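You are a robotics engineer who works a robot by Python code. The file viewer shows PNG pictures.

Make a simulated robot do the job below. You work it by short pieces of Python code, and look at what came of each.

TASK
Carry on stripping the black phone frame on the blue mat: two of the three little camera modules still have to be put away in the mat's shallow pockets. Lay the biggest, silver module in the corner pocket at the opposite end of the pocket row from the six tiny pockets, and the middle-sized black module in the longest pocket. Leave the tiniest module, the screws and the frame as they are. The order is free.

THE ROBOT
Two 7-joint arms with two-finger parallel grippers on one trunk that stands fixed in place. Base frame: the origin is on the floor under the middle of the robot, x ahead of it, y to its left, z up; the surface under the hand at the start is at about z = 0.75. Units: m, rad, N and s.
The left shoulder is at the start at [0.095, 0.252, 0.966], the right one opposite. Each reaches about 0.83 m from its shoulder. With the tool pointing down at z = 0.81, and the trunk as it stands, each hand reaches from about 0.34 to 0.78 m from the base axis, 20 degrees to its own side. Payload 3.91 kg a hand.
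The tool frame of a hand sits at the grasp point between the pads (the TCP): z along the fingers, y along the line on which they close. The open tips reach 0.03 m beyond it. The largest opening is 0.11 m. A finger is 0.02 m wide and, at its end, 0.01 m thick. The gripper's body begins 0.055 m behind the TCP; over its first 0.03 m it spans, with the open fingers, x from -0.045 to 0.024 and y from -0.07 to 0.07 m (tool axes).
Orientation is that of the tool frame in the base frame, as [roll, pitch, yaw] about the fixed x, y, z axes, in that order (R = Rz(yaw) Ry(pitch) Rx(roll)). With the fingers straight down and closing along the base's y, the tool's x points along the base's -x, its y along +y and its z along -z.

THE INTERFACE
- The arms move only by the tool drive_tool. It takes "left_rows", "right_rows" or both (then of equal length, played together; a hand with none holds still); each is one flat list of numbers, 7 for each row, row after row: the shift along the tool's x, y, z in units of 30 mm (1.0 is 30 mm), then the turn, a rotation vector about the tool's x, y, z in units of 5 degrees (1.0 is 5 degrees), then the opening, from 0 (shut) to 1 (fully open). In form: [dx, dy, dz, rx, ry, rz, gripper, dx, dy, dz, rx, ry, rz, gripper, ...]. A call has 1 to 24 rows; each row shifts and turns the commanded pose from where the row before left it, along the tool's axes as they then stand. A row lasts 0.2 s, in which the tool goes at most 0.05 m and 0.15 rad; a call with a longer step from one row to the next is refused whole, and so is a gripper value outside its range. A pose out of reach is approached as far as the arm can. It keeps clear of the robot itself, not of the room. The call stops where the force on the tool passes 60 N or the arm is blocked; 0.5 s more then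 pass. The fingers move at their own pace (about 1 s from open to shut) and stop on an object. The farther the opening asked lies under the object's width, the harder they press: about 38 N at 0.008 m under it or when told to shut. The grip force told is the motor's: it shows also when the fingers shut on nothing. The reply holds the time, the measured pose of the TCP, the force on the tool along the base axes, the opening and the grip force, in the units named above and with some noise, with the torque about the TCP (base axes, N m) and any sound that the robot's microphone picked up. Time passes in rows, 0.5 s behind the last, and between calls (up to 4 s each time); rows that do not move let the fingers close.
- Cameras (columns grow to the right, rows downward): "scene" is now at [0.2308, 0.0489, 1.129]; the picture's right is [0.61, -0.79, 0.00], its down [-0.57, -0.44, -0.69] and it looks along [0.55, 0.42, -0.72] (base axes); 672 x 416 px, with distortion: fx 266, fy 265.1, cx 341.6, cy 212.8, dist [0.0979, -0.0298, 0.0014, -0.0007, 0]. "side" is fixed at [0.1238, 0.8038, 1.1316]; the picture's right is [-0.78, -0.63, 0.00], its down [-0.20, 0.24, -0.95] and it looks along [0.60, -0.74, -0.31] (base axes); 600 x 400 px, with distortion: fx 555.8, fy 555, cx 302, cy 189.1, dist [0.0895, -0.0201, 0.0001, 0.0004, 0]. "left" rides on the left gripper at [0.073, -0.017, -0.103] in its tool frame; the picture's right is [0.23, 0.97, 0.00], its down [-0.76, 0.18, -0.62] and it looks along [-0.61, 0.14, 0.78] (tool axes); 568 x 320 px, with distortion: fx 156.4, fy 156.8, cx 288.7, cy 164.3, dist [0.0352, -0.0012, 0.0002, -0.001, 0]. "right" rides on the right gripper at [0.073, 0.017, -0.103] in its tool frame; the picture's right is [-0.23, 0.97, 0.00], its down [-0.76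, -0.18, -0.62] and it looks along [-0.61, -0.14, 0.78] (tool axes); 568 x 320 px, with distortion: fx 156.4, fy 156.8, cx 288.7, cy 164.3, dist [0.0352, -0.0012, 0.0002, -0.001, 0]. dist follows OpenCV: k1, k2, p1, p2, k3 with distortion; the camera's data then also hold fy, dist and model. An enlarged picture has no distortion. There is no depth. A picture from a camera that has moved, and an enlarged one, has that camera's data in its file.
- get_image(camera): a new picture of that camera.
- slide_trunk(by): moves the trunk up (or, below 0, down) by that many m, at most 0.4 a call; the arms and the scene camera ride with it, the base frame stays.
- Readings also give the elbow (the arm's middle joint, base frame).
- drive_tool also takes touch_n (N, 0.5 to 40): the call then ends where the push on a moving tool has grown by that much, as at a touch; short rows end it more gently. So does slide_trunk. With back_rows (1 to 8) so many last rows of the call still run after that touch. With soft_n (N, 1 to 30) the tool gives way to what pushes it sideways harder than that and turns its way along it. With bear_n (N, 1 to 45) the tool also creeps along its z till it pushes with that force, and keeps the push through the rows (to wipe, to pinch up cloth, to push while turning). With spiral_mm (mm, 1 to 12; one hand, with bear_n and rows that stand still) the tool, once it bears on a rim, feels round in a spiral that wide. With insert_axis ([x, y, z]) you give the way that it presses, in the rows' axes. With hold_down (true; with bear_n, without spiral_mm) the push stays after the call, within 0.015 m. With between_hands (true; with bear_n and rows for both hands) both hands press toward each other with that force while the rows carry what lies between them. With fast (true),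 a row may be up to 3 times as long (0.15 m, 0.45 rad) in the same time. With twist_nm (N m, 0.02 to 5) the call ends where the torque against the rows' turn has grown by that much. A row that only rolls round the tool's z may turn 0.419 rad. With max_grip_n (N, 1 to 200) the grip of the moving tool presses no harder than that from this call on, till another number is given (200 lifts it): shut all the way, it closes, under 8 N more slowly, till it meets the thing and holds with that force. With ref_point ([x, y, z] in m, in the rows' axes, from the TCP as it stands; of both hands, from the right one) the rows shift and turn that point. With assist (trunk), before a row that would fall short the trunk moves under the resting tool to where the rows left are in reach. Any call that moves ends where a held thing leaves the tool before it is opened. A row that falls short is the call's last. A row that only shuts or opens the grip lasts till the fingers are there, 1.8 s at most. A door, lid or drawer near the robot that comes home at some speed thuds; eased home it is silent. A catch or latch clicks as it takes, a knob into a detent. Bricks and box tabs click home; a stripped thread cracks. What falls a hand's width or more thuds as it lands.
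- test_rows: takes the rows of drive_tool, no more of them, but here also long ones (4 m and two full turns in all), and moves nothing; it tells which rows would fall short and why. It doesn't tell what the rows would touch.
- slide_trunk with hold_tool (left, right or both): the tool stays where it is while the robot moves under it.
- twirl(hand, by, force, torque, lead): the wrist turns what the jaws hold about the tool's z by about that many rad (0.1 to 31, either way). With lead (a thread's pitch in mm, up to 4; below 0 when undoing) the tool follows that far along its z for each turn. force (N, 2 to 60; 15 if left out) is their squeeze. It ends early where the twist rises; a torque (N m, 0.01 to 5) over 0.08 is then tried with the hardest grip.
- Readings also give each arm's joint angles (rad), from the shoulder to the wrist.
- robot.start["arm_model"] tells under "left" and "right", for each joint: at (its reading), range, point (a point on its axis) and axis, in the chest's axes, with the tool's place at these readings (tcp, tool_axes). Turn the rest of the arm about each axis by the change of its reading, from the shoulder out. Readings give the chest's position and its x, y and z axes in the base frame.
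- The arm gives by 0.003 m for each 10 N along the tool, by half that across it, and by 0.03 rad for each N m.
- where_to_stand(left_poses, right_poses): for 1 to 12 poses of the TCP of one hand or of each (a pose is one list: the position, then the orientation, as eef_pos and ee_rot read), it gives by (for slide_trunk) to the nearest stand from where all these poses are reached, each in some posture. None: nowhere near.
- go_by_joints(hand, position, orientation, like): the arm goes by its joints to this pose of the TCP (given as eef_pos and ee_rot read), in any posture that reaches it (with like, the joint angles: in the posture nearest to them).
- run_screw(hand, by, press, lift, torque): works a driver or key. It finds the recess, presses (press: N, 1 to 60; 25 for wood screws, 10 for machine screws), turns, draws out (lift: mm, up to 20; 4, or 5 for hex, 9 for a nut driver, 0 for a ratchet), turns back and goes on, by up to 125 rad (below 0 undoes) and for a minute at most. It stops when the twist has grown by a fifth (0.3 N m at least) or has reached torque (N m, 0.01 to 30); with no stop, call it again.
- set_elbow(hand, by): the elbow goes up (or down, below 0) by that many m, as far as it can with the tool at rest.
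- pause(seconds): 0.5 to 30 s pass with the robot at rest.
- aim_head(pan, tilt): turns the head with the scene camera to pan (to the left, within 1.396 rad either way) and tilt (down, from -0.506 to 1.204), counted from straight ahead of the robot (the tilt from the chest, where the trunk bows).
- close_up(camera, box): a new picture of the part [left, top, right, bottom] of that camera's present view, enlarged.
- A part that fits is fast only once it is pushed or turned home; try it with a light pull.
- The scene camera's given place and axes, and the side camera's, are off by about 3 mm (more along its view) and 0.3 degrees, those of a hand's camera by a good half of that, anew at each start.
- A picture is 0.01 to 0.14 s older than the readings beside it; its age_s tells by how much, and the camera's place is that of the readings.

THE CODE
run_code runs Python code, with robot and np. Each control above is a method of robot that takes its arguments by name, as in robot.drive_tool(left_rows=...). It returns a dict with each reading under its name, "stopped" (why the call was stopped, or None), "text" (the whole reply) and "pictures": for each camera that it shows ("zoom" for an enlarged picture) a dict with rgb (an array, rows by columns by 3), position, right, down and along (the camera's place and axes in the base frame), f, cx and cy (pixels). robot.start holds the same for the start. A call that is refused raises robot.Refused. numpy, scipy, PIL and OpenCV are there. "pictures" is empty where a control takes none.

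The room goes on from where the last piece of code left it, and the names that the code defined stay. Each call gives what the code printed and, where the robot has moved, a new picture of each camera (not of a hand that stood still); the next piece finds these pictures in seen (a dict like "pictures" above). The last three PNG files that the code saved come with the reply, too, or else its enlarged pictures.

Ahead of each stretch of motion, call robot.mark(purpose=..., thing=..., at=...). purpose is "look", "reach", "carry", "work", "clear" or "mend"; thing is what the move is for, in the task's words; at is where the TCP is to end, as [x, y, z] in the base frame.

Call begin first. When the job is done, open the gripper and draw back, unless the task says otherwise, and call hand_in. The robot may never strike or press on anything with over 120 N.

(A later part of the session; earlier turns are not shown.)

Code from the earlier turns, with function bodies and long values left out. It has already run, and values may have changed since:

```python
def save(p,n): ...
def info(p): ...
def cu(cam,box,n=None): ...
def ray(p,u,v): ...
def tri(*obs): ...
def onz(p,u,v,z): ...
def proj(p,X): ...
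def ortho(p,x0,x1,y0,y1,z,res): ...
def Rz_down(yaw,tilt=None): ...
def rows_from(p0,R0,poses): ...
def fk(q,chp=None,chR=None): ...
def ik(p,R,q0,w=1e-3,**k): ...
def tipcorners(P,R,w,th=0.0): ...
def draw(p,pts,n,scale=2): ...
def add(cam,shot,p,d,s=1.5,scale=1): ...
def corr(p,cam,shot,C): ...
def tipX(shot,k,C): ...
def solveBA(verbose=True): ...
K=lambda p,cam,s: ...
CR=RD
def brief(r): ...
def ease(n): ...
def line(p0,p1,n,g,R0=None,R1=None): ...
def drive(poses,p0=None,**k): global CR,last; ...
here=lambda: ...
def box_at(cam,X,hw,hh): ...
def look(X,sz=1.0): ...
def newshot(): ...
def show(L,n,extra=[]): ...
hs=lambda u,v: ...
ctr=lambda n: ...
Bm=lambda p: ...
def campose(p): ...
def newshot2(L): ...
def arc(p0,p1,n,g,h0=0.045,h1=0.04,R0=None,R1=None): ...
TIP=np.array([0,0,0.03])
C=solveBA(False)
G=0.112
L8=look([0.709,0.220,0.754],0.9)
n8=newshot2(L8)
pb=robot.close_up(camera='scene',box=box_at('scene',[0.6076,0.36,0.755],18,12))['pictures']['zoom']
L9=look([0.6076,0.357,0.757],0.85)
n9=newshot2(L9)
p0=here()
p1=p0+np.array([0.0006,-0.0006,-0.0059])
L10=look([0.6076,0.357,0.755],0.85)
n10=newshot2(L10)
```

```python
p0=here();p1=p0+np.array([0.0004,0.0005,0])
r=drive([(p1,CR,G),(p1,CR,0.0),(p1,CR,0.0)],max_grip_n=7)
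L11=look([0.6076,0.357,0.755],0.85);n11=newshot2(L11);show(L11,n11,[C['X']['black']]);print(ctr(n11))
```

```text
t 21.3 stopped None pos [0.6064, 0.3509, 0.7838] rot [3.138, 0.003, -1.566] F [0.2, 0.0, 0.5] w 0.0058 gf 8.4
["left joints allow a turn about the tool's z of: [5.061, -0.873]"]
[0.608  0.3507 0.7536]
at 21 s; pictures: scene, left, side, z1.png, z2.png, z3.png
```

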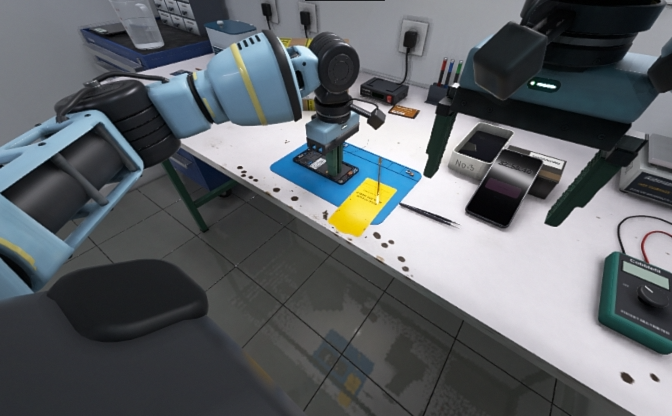

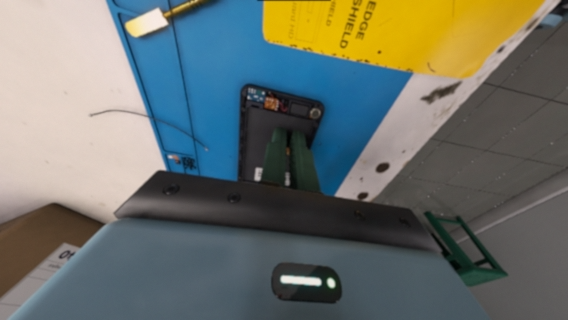

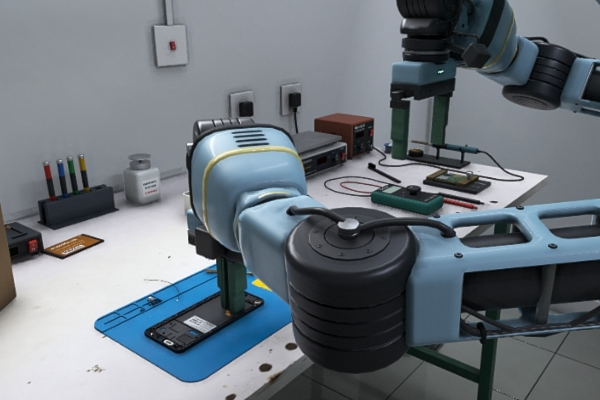

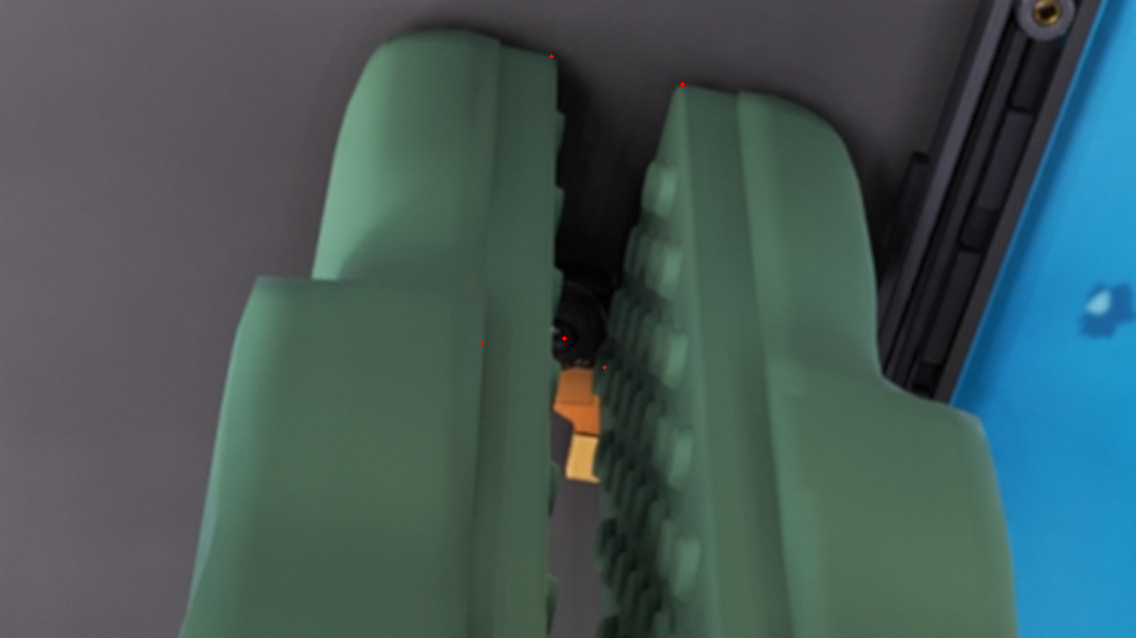

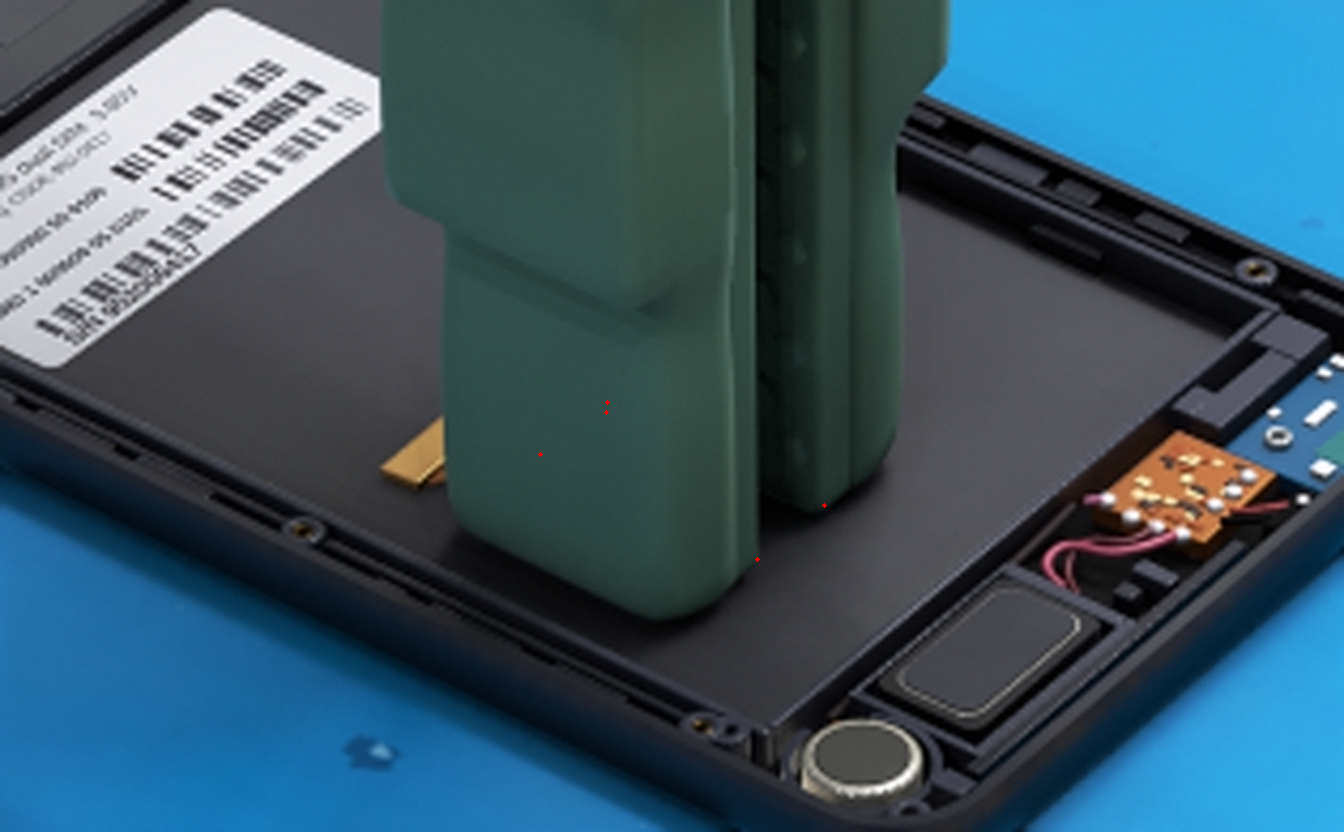

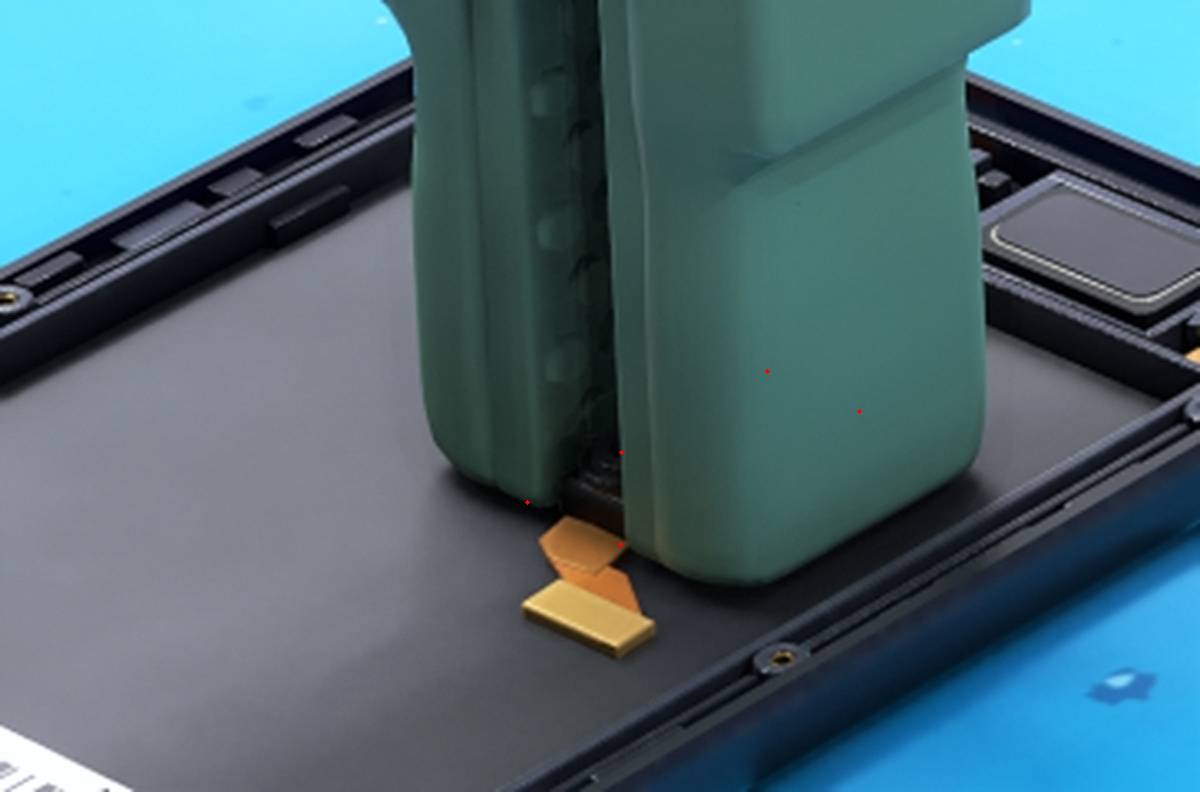

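```python
p0=np.array([0.6076,0.3507,0.7836]);p1=np.array([0.7095,0.3295,0.7895])
ps=arc(p0,p1,11,0.0,0.035,0.028)
print(robot.test_rows(left_rows=rows_from(p0,CR,ps))['text'])
robot.mark(purpose='carry',thing='middle-sized black camera module',at=[0.7095,0.329,0.783])
r=drive(ps,p0=p0)
L12=look([0.709,0.335,0.756],1.0);n12=newshot2(L12);show(L12,n12);print(ctr(n12))
```

```text
every row is in reach
t 24.0 stopped None pos [0.7082, 0.3317, 0.7897] rot [3.138, 0.003, -1.566] F [0.2, 0.0, 0.3] w 0.0058 gf 8.9
["left joints allow a turn about the tool's z of: [4.712, -1.222]"]
[0.709  0.3304 0.7594]
at 24 s; pictures: scene, left, side, z1.png, z2.png, z3.png
```

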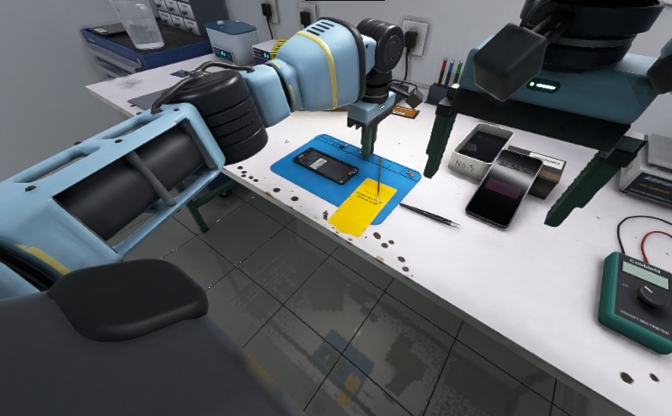

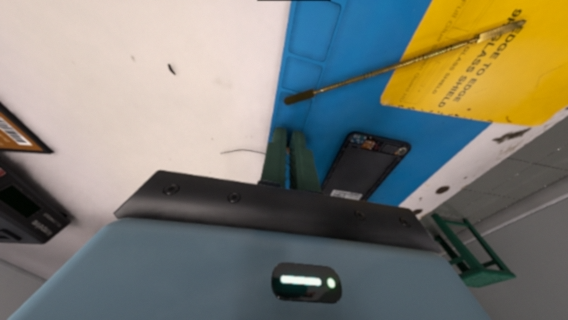

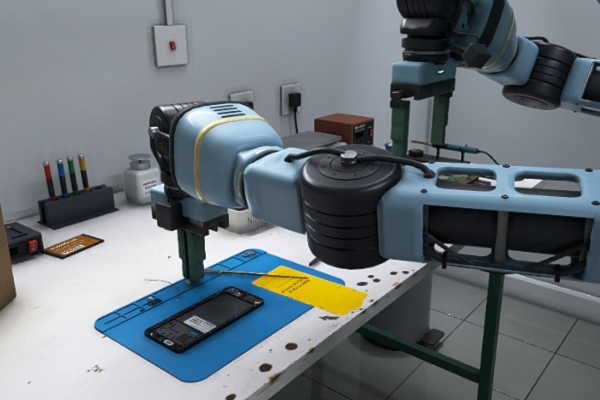

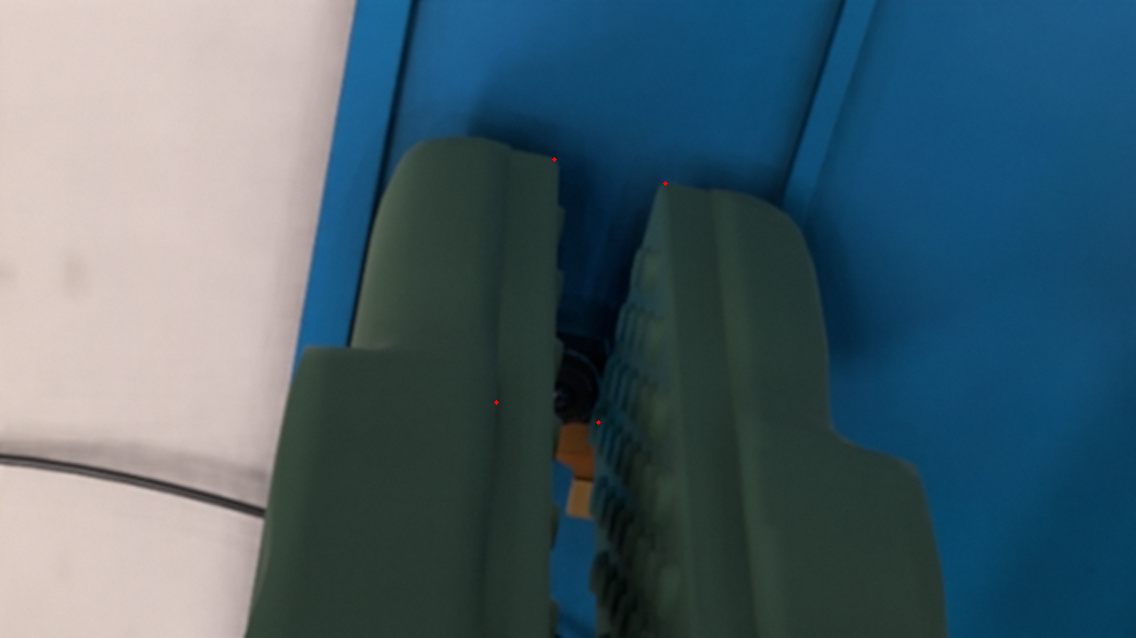

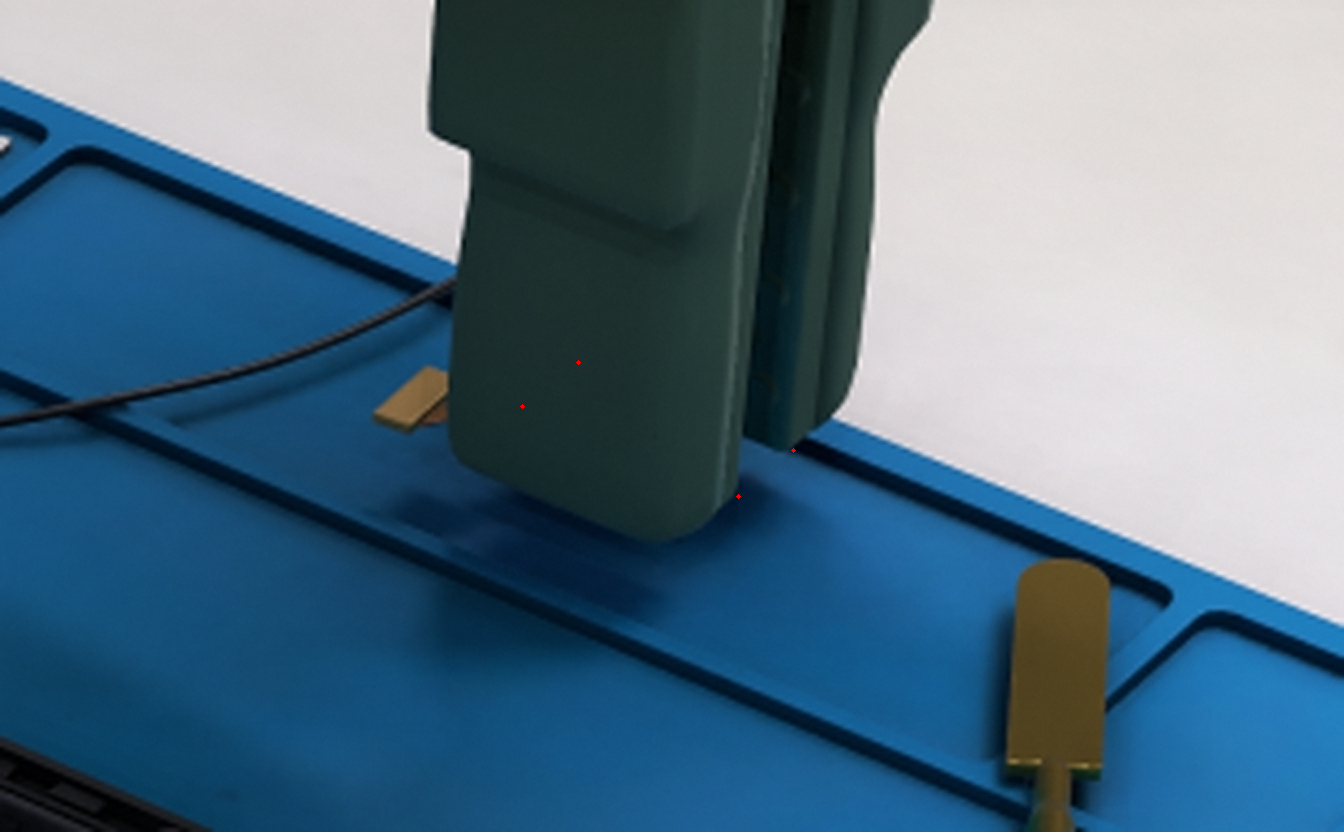

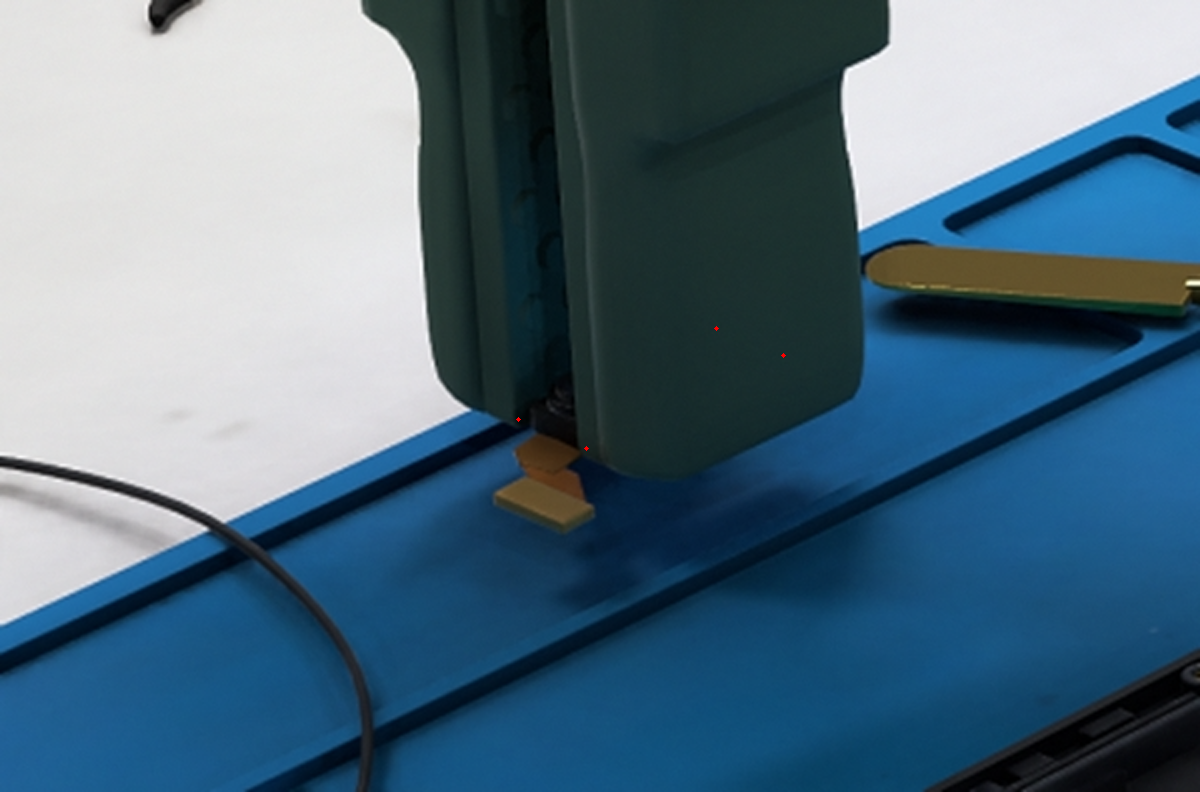

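```python
kl=corr(L12['left'],'left',n12,C)
for uv in ((402,60),(820,80)): print(onz(kl,*hs(*uv),0.7528))
p0=here();p1=p0+np.array([-0.0003,0,-0.0065])
r=drive(line(p0,p1,5,0.0),touch_n=2.5)
L13=look([0.709,0.335,0.754],0.9);n13=newshot2(L13);show(L13,n13);print(ctr(n13))
```

```text
[0.7236 0.3193 0.7528]
[0.696  0.3142 0.7528]
t 25.2 stopped None pos [0.7092, 0.3298, 0.7842] rot [3.138, 0.003, -1.566] F [0.0, 0.2, -0.2] w 0.0058 gf 8.3
["left joints allow a turn about the tool's z of: [4.712, -1.222]"]
[0.7087 0.3297 0.7547]
at 25 s; pictures: scene, left, side, z1.png, z2.png, z3.png
```

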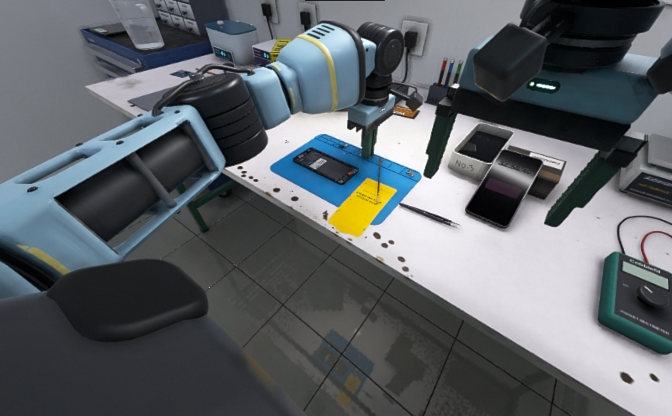

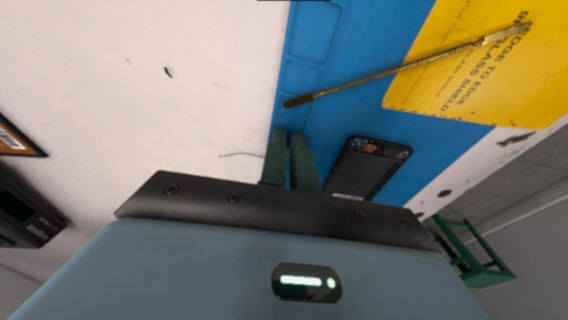

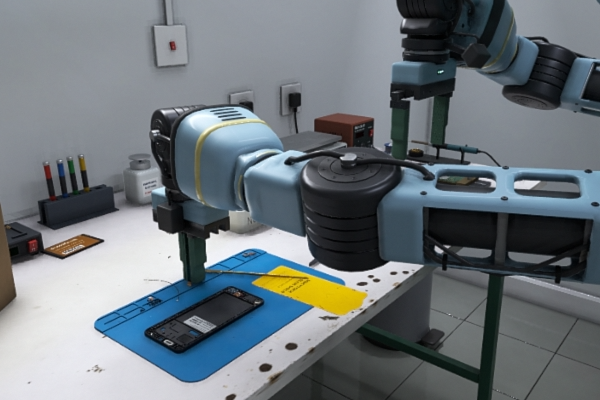

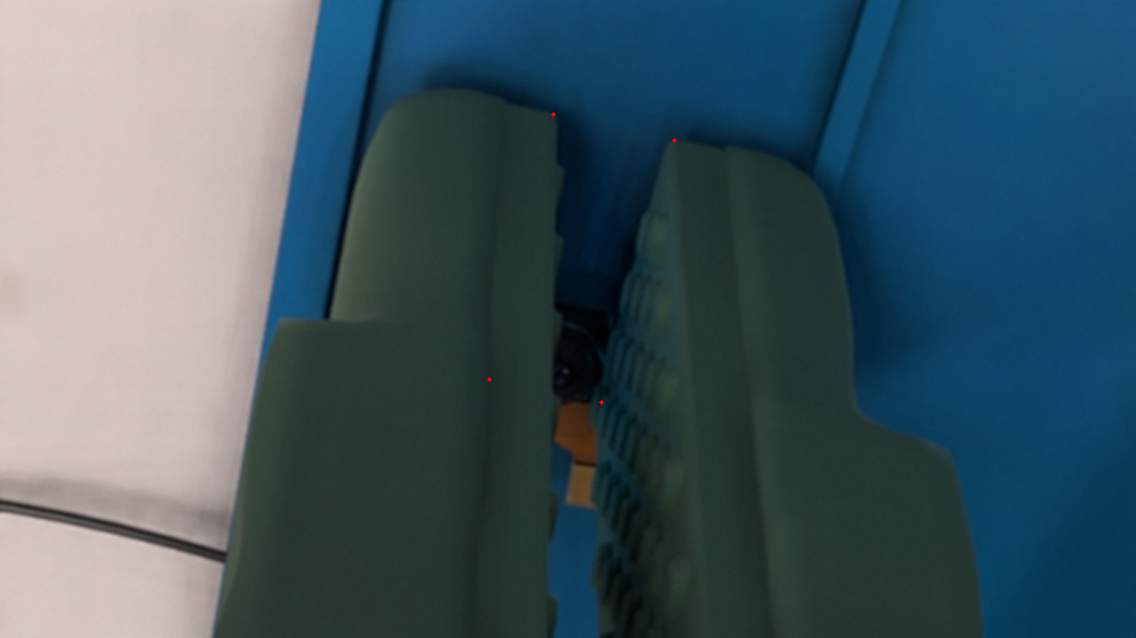

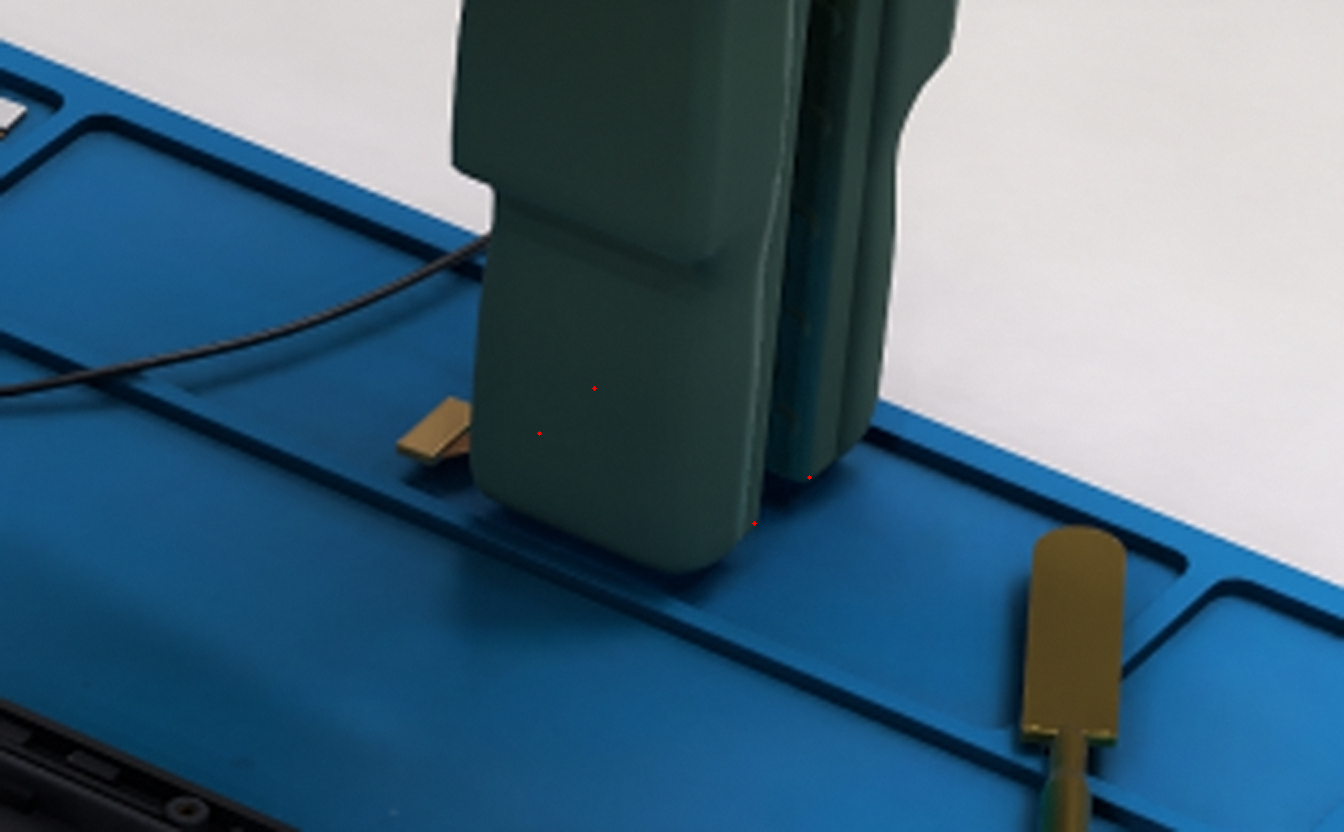

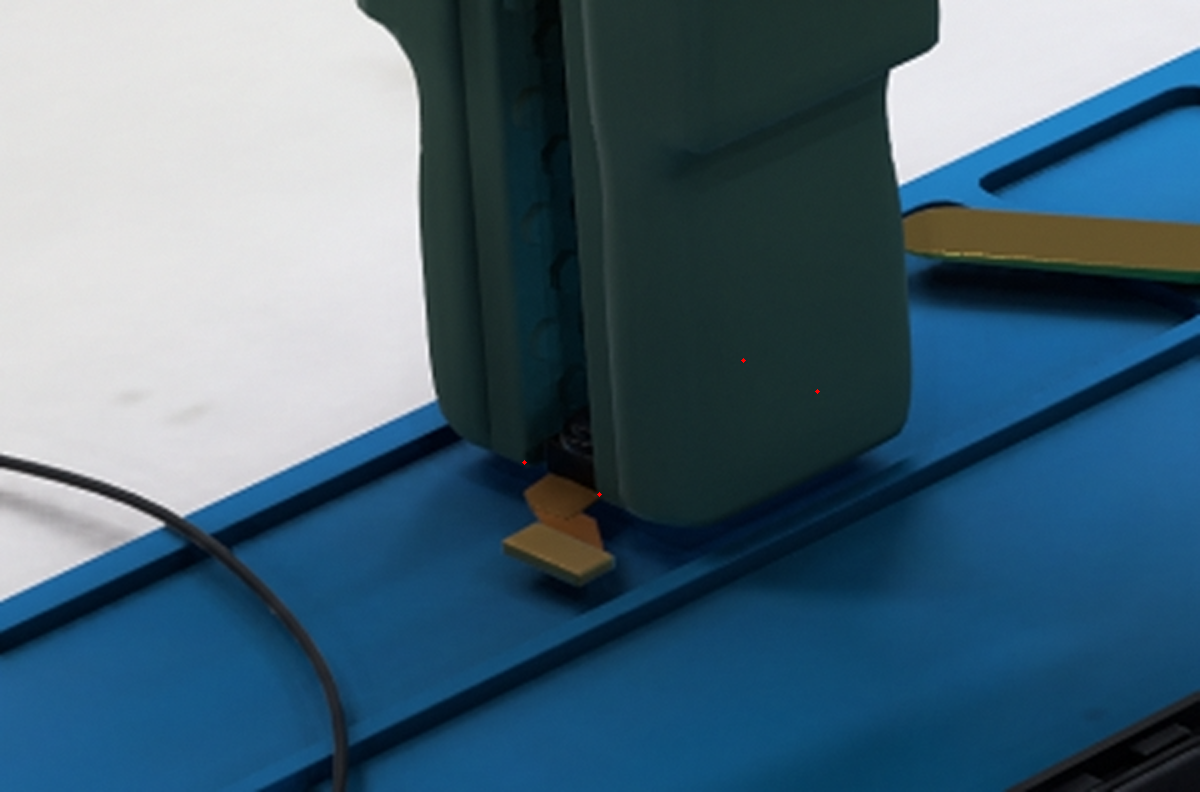

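```python
p0=here();p1=p0+np.array([0.001,0,-0.0018])
r=drive(line(p0,p1,3,0.0),touch_n=2.5)
L14=look([0.709,0.335,0.754],0.9);n14=newshot2(L14);show(L14,n14);print(ctr(n14))
```

```text
t 26.4 stopped stopped in row 3 (left hand): the force on the tool changed by as much as was asked; the commanded pose now lies on the row's line, as far along as the tool got pos [0.7083, 0.3297, 0.783] rot [3.14, 0.003, -1.566] F [0.1, 0.4, 0.6] w 0.0058 gf 8.0
["left joints allow a turn about the tool's z of: [4.712, -1.222]", "stopped in row 3 (left hand): the force on the tool changed by as much as was asked; the commanded pose now lies on the row's line, as far along as the tool got"]
[0.7079 0.33   0.7533]
at 26 s; pictures: scene, side, z1.png, z2.png, z3.png
```

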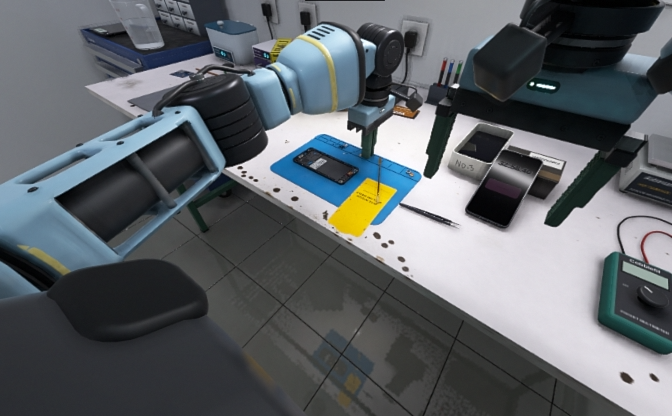

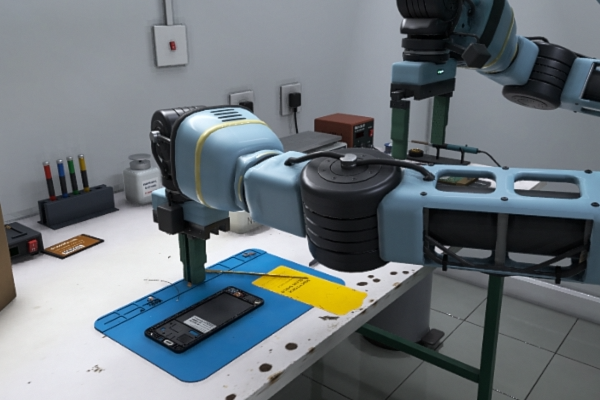

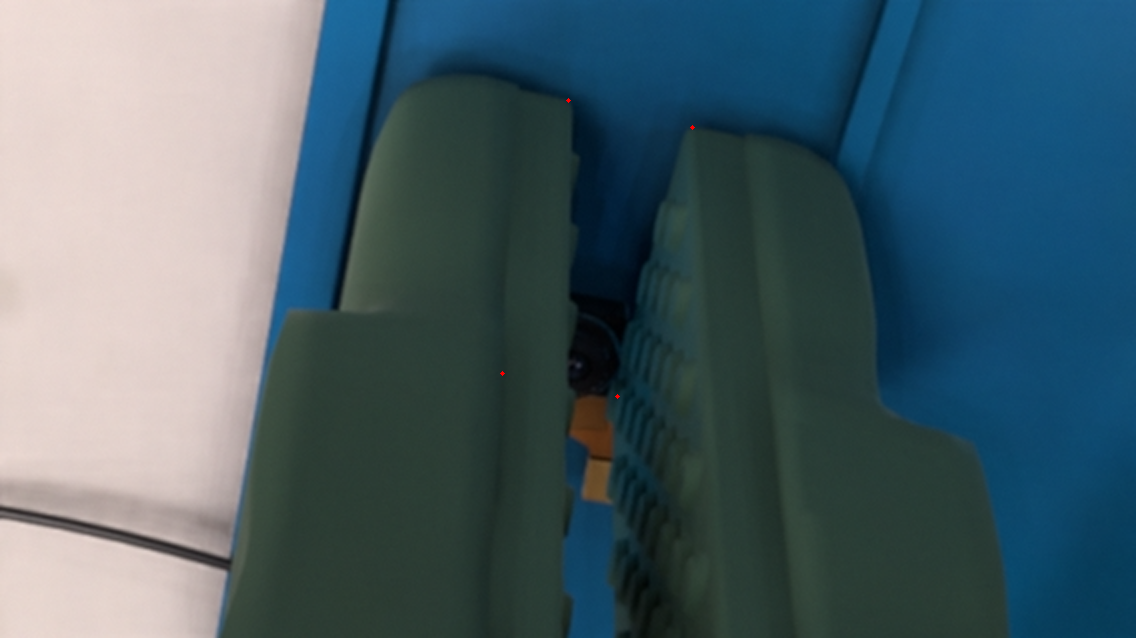

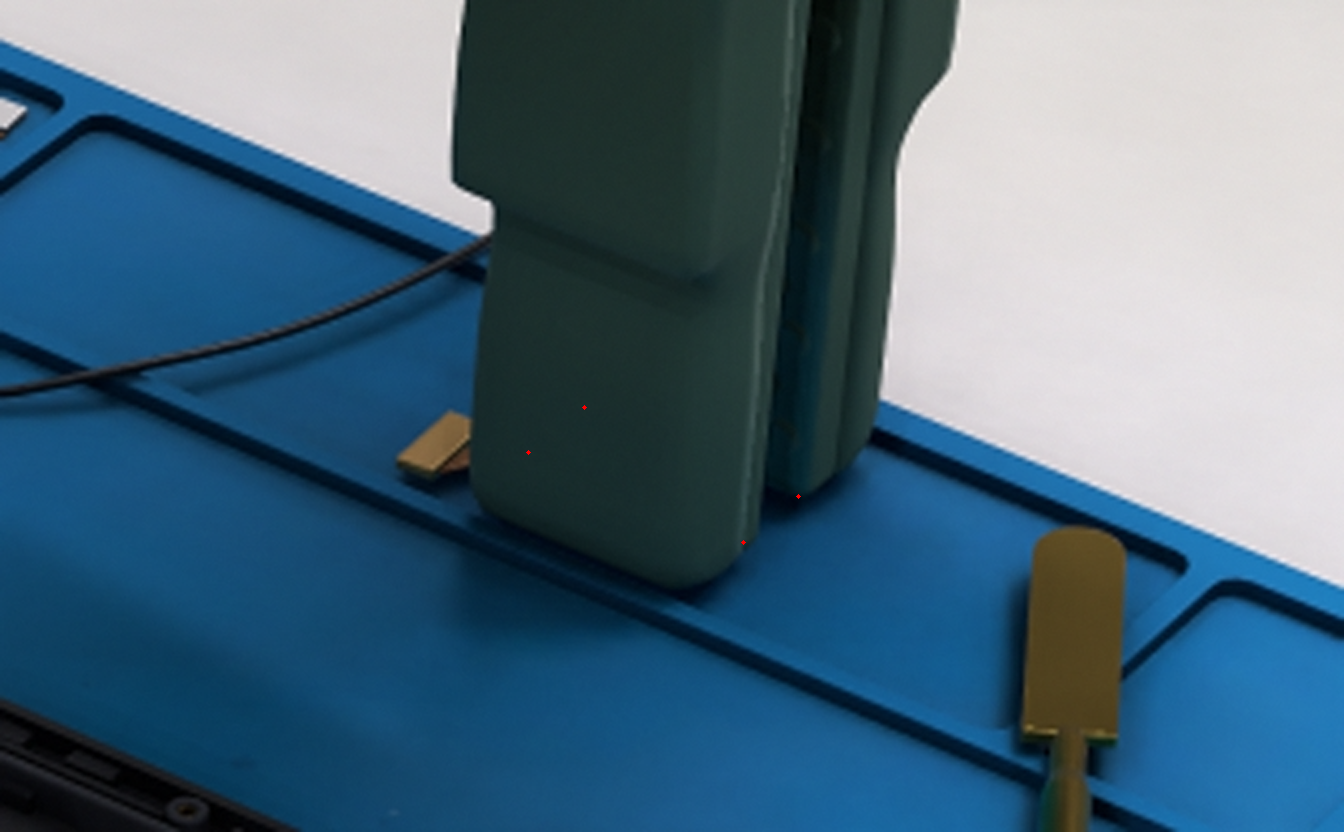

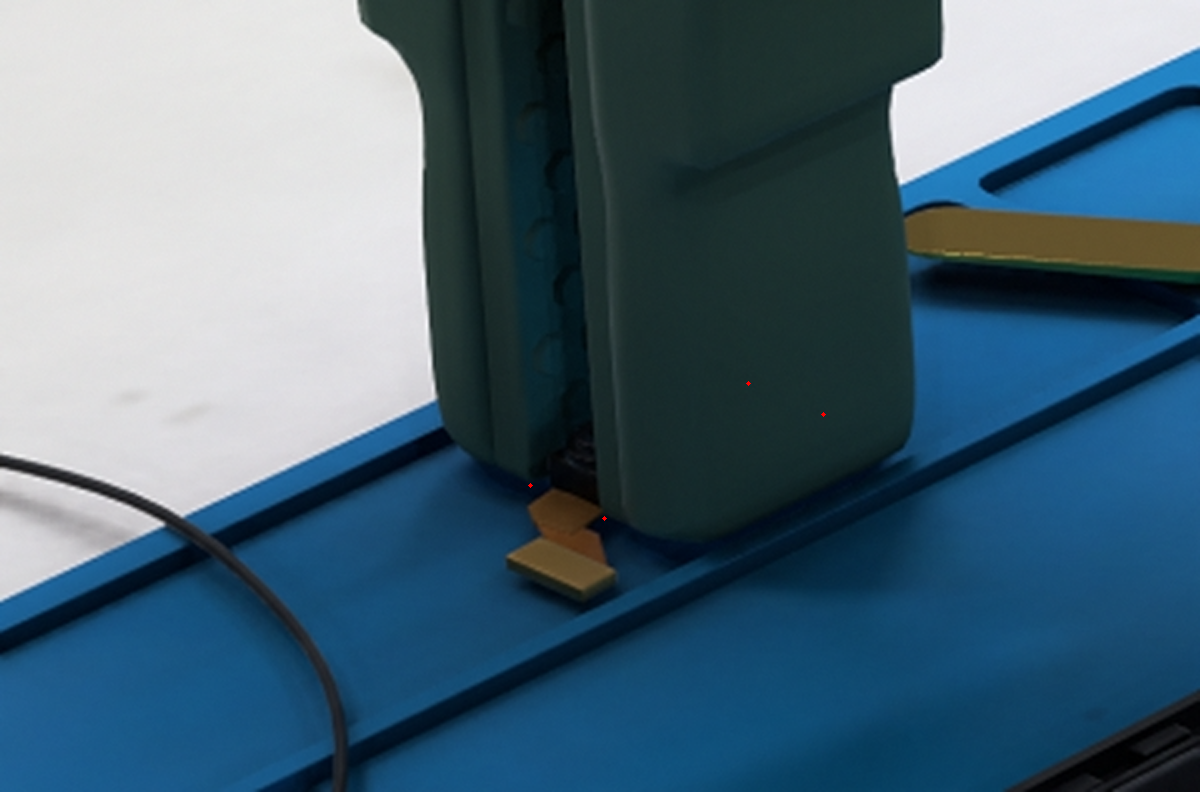

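```python
p0=np.array([0.7087,0.3297,0.7831]);p1=np.array([0.62,0.36,0.90]);G2=0.092
ps=[(p0,CR,G2),(p0,CR,G2)]
a=p0+[0,0,0.07];b=p1+[0.04,-0.01,-0.02]
for s in ease(11):
    p=(1-s)**3*p0+3*(1-s)**2*s*a+3*(1-s)*s*s*b+s**3*p1
    ps.append((p,CR,G2 if p[2]<0.82 else 1.0))
t=robot.test_rows(left_rows=rows_from(p0,CR,ps))['text'];print(t)
assert 'every row' in t
robot.mark(purpose='clear',thing='middle-sized black camera module',at=[float(v) for v in p1])
r=drive(ps,p0=p0)
e1=robot.close_up(camera='scene',box=[312,128,428,200])['pictures']['zoom'];save(e1,'z1.png')
e2=robot.close_up(camera='scene',box=box_at('scene',[0.709,0.34,0.753],20,13))['pictures']['zoom'];save(e2,'z2.png')
e3=robot.close_up(camera='scene',box=box_at('scene',[0.709,0.22,0.753],20,13))['pictures']['zoom'];save(e3,'z3.png')
```

```text
every row is in reach
t 29.3 stopped None pos [0.6194, 0.3602, 0.9001] rot [-3.139, 0.004, -1.57] F [0.0, 0.2, 0.0] w 0.1094 gf 0.0
["left joints allow a turn about the tool's z of: [5.061, -0.873]"]
at 29 s; pictures: scene, left, side, z1.png, z2.png, z3.png
```

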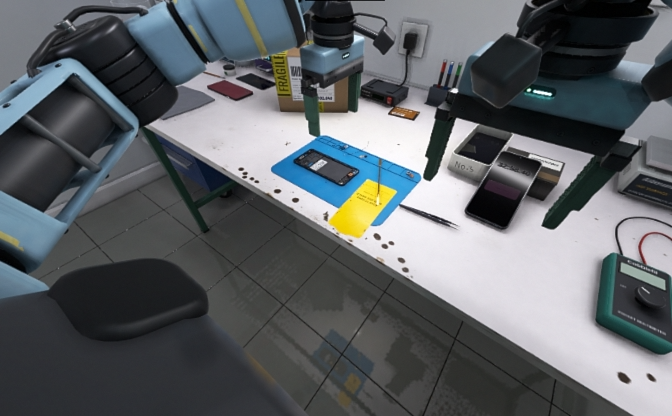

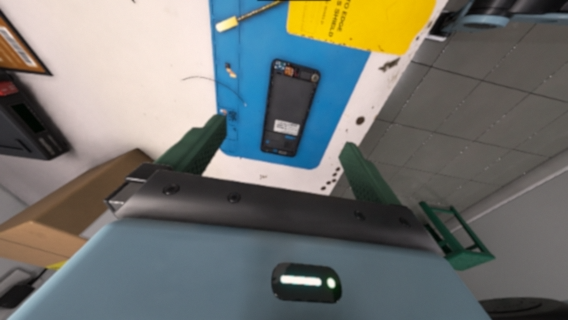

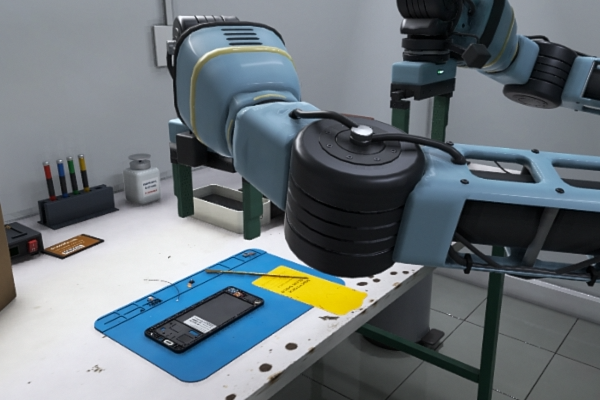

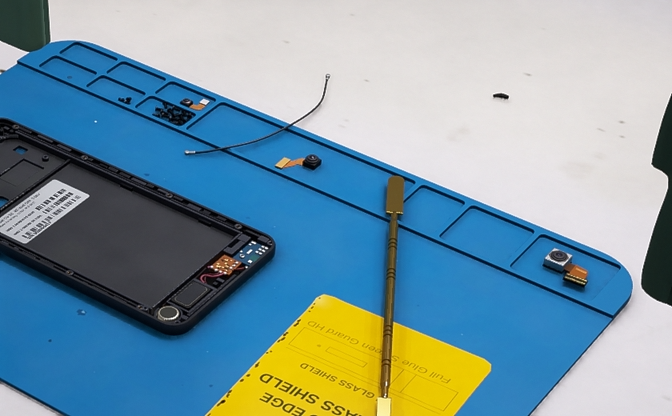

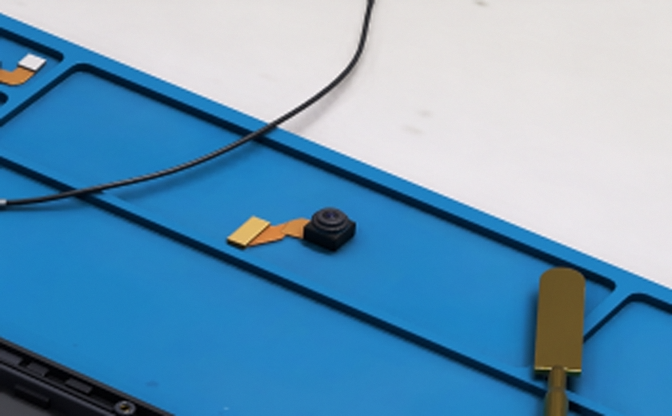

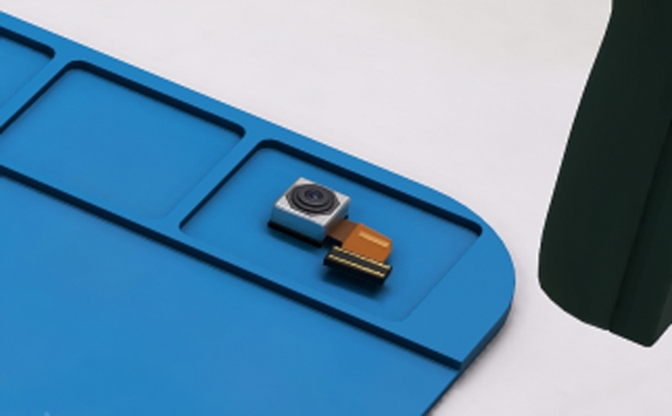

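```python
v1=cu('left',[205,52,262,95],'z1.png')
v2=cu('side',[90,240,290,373],'z2.png')
v3=cu('scene',[310,130,380,174],'z3.png')
```

```text
{'position': array([0.6368, 0.2862, 1.0038]), 'right': array([-0.9736, -0.2282, -0.0028]), 'down': array([-0.1799,  0.76  ,  0.6246]), 'along': array([-0.1404,  0.6086, -0.781 ]), 'f': 1185.8, 'cx': 694.5, 'cy': 834.3, 'age_s': 0.046} (319, 568, 3)
{'position': array([0.1238, 0.8038, 1.1316]), 'right': array([-0.778 , -0.6283,  0.    ]), 'down': array([-0.1962,  0.243 , -0.95  ]), 'along': array([ 0.5969, -0.7391, -0.3123]), 'f': 1664.2, 'cx': 631.1, 'cy': -150.7, 'age_s': 0.092} (396, 600, 3)
{'position': array([0.2302, 0.0489, 1.1309]), 'right': array([ 0.6098, -0.7926,  0.    ]), 'down': array([-0.573 , -0.4409, -0.6908]), 'along': array([ 0.5475,  0.4213, -0.723 ]), 'f': 2538.1, 'cx': 303.7, 'cy': 786.1, 'age_s': 0.024} (416, 672, 3)
at 29 s; pictures: z1.png, z2.png, z3.png
```

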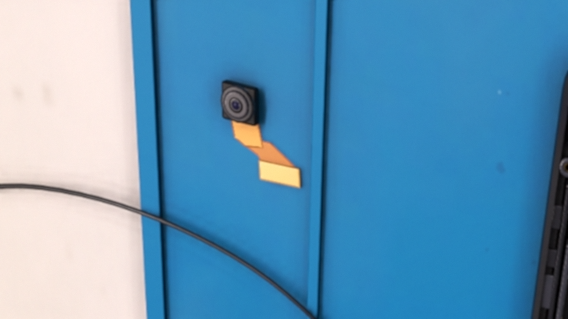

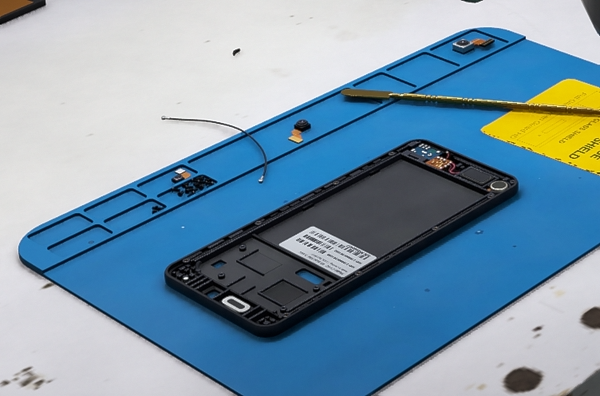

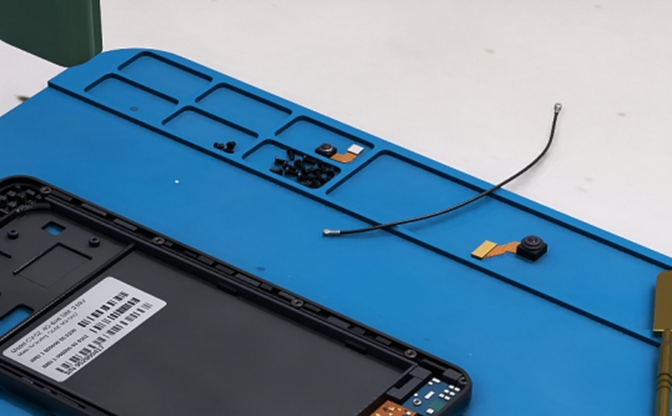

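Request:
hand_in()

```text
Handed in.
```

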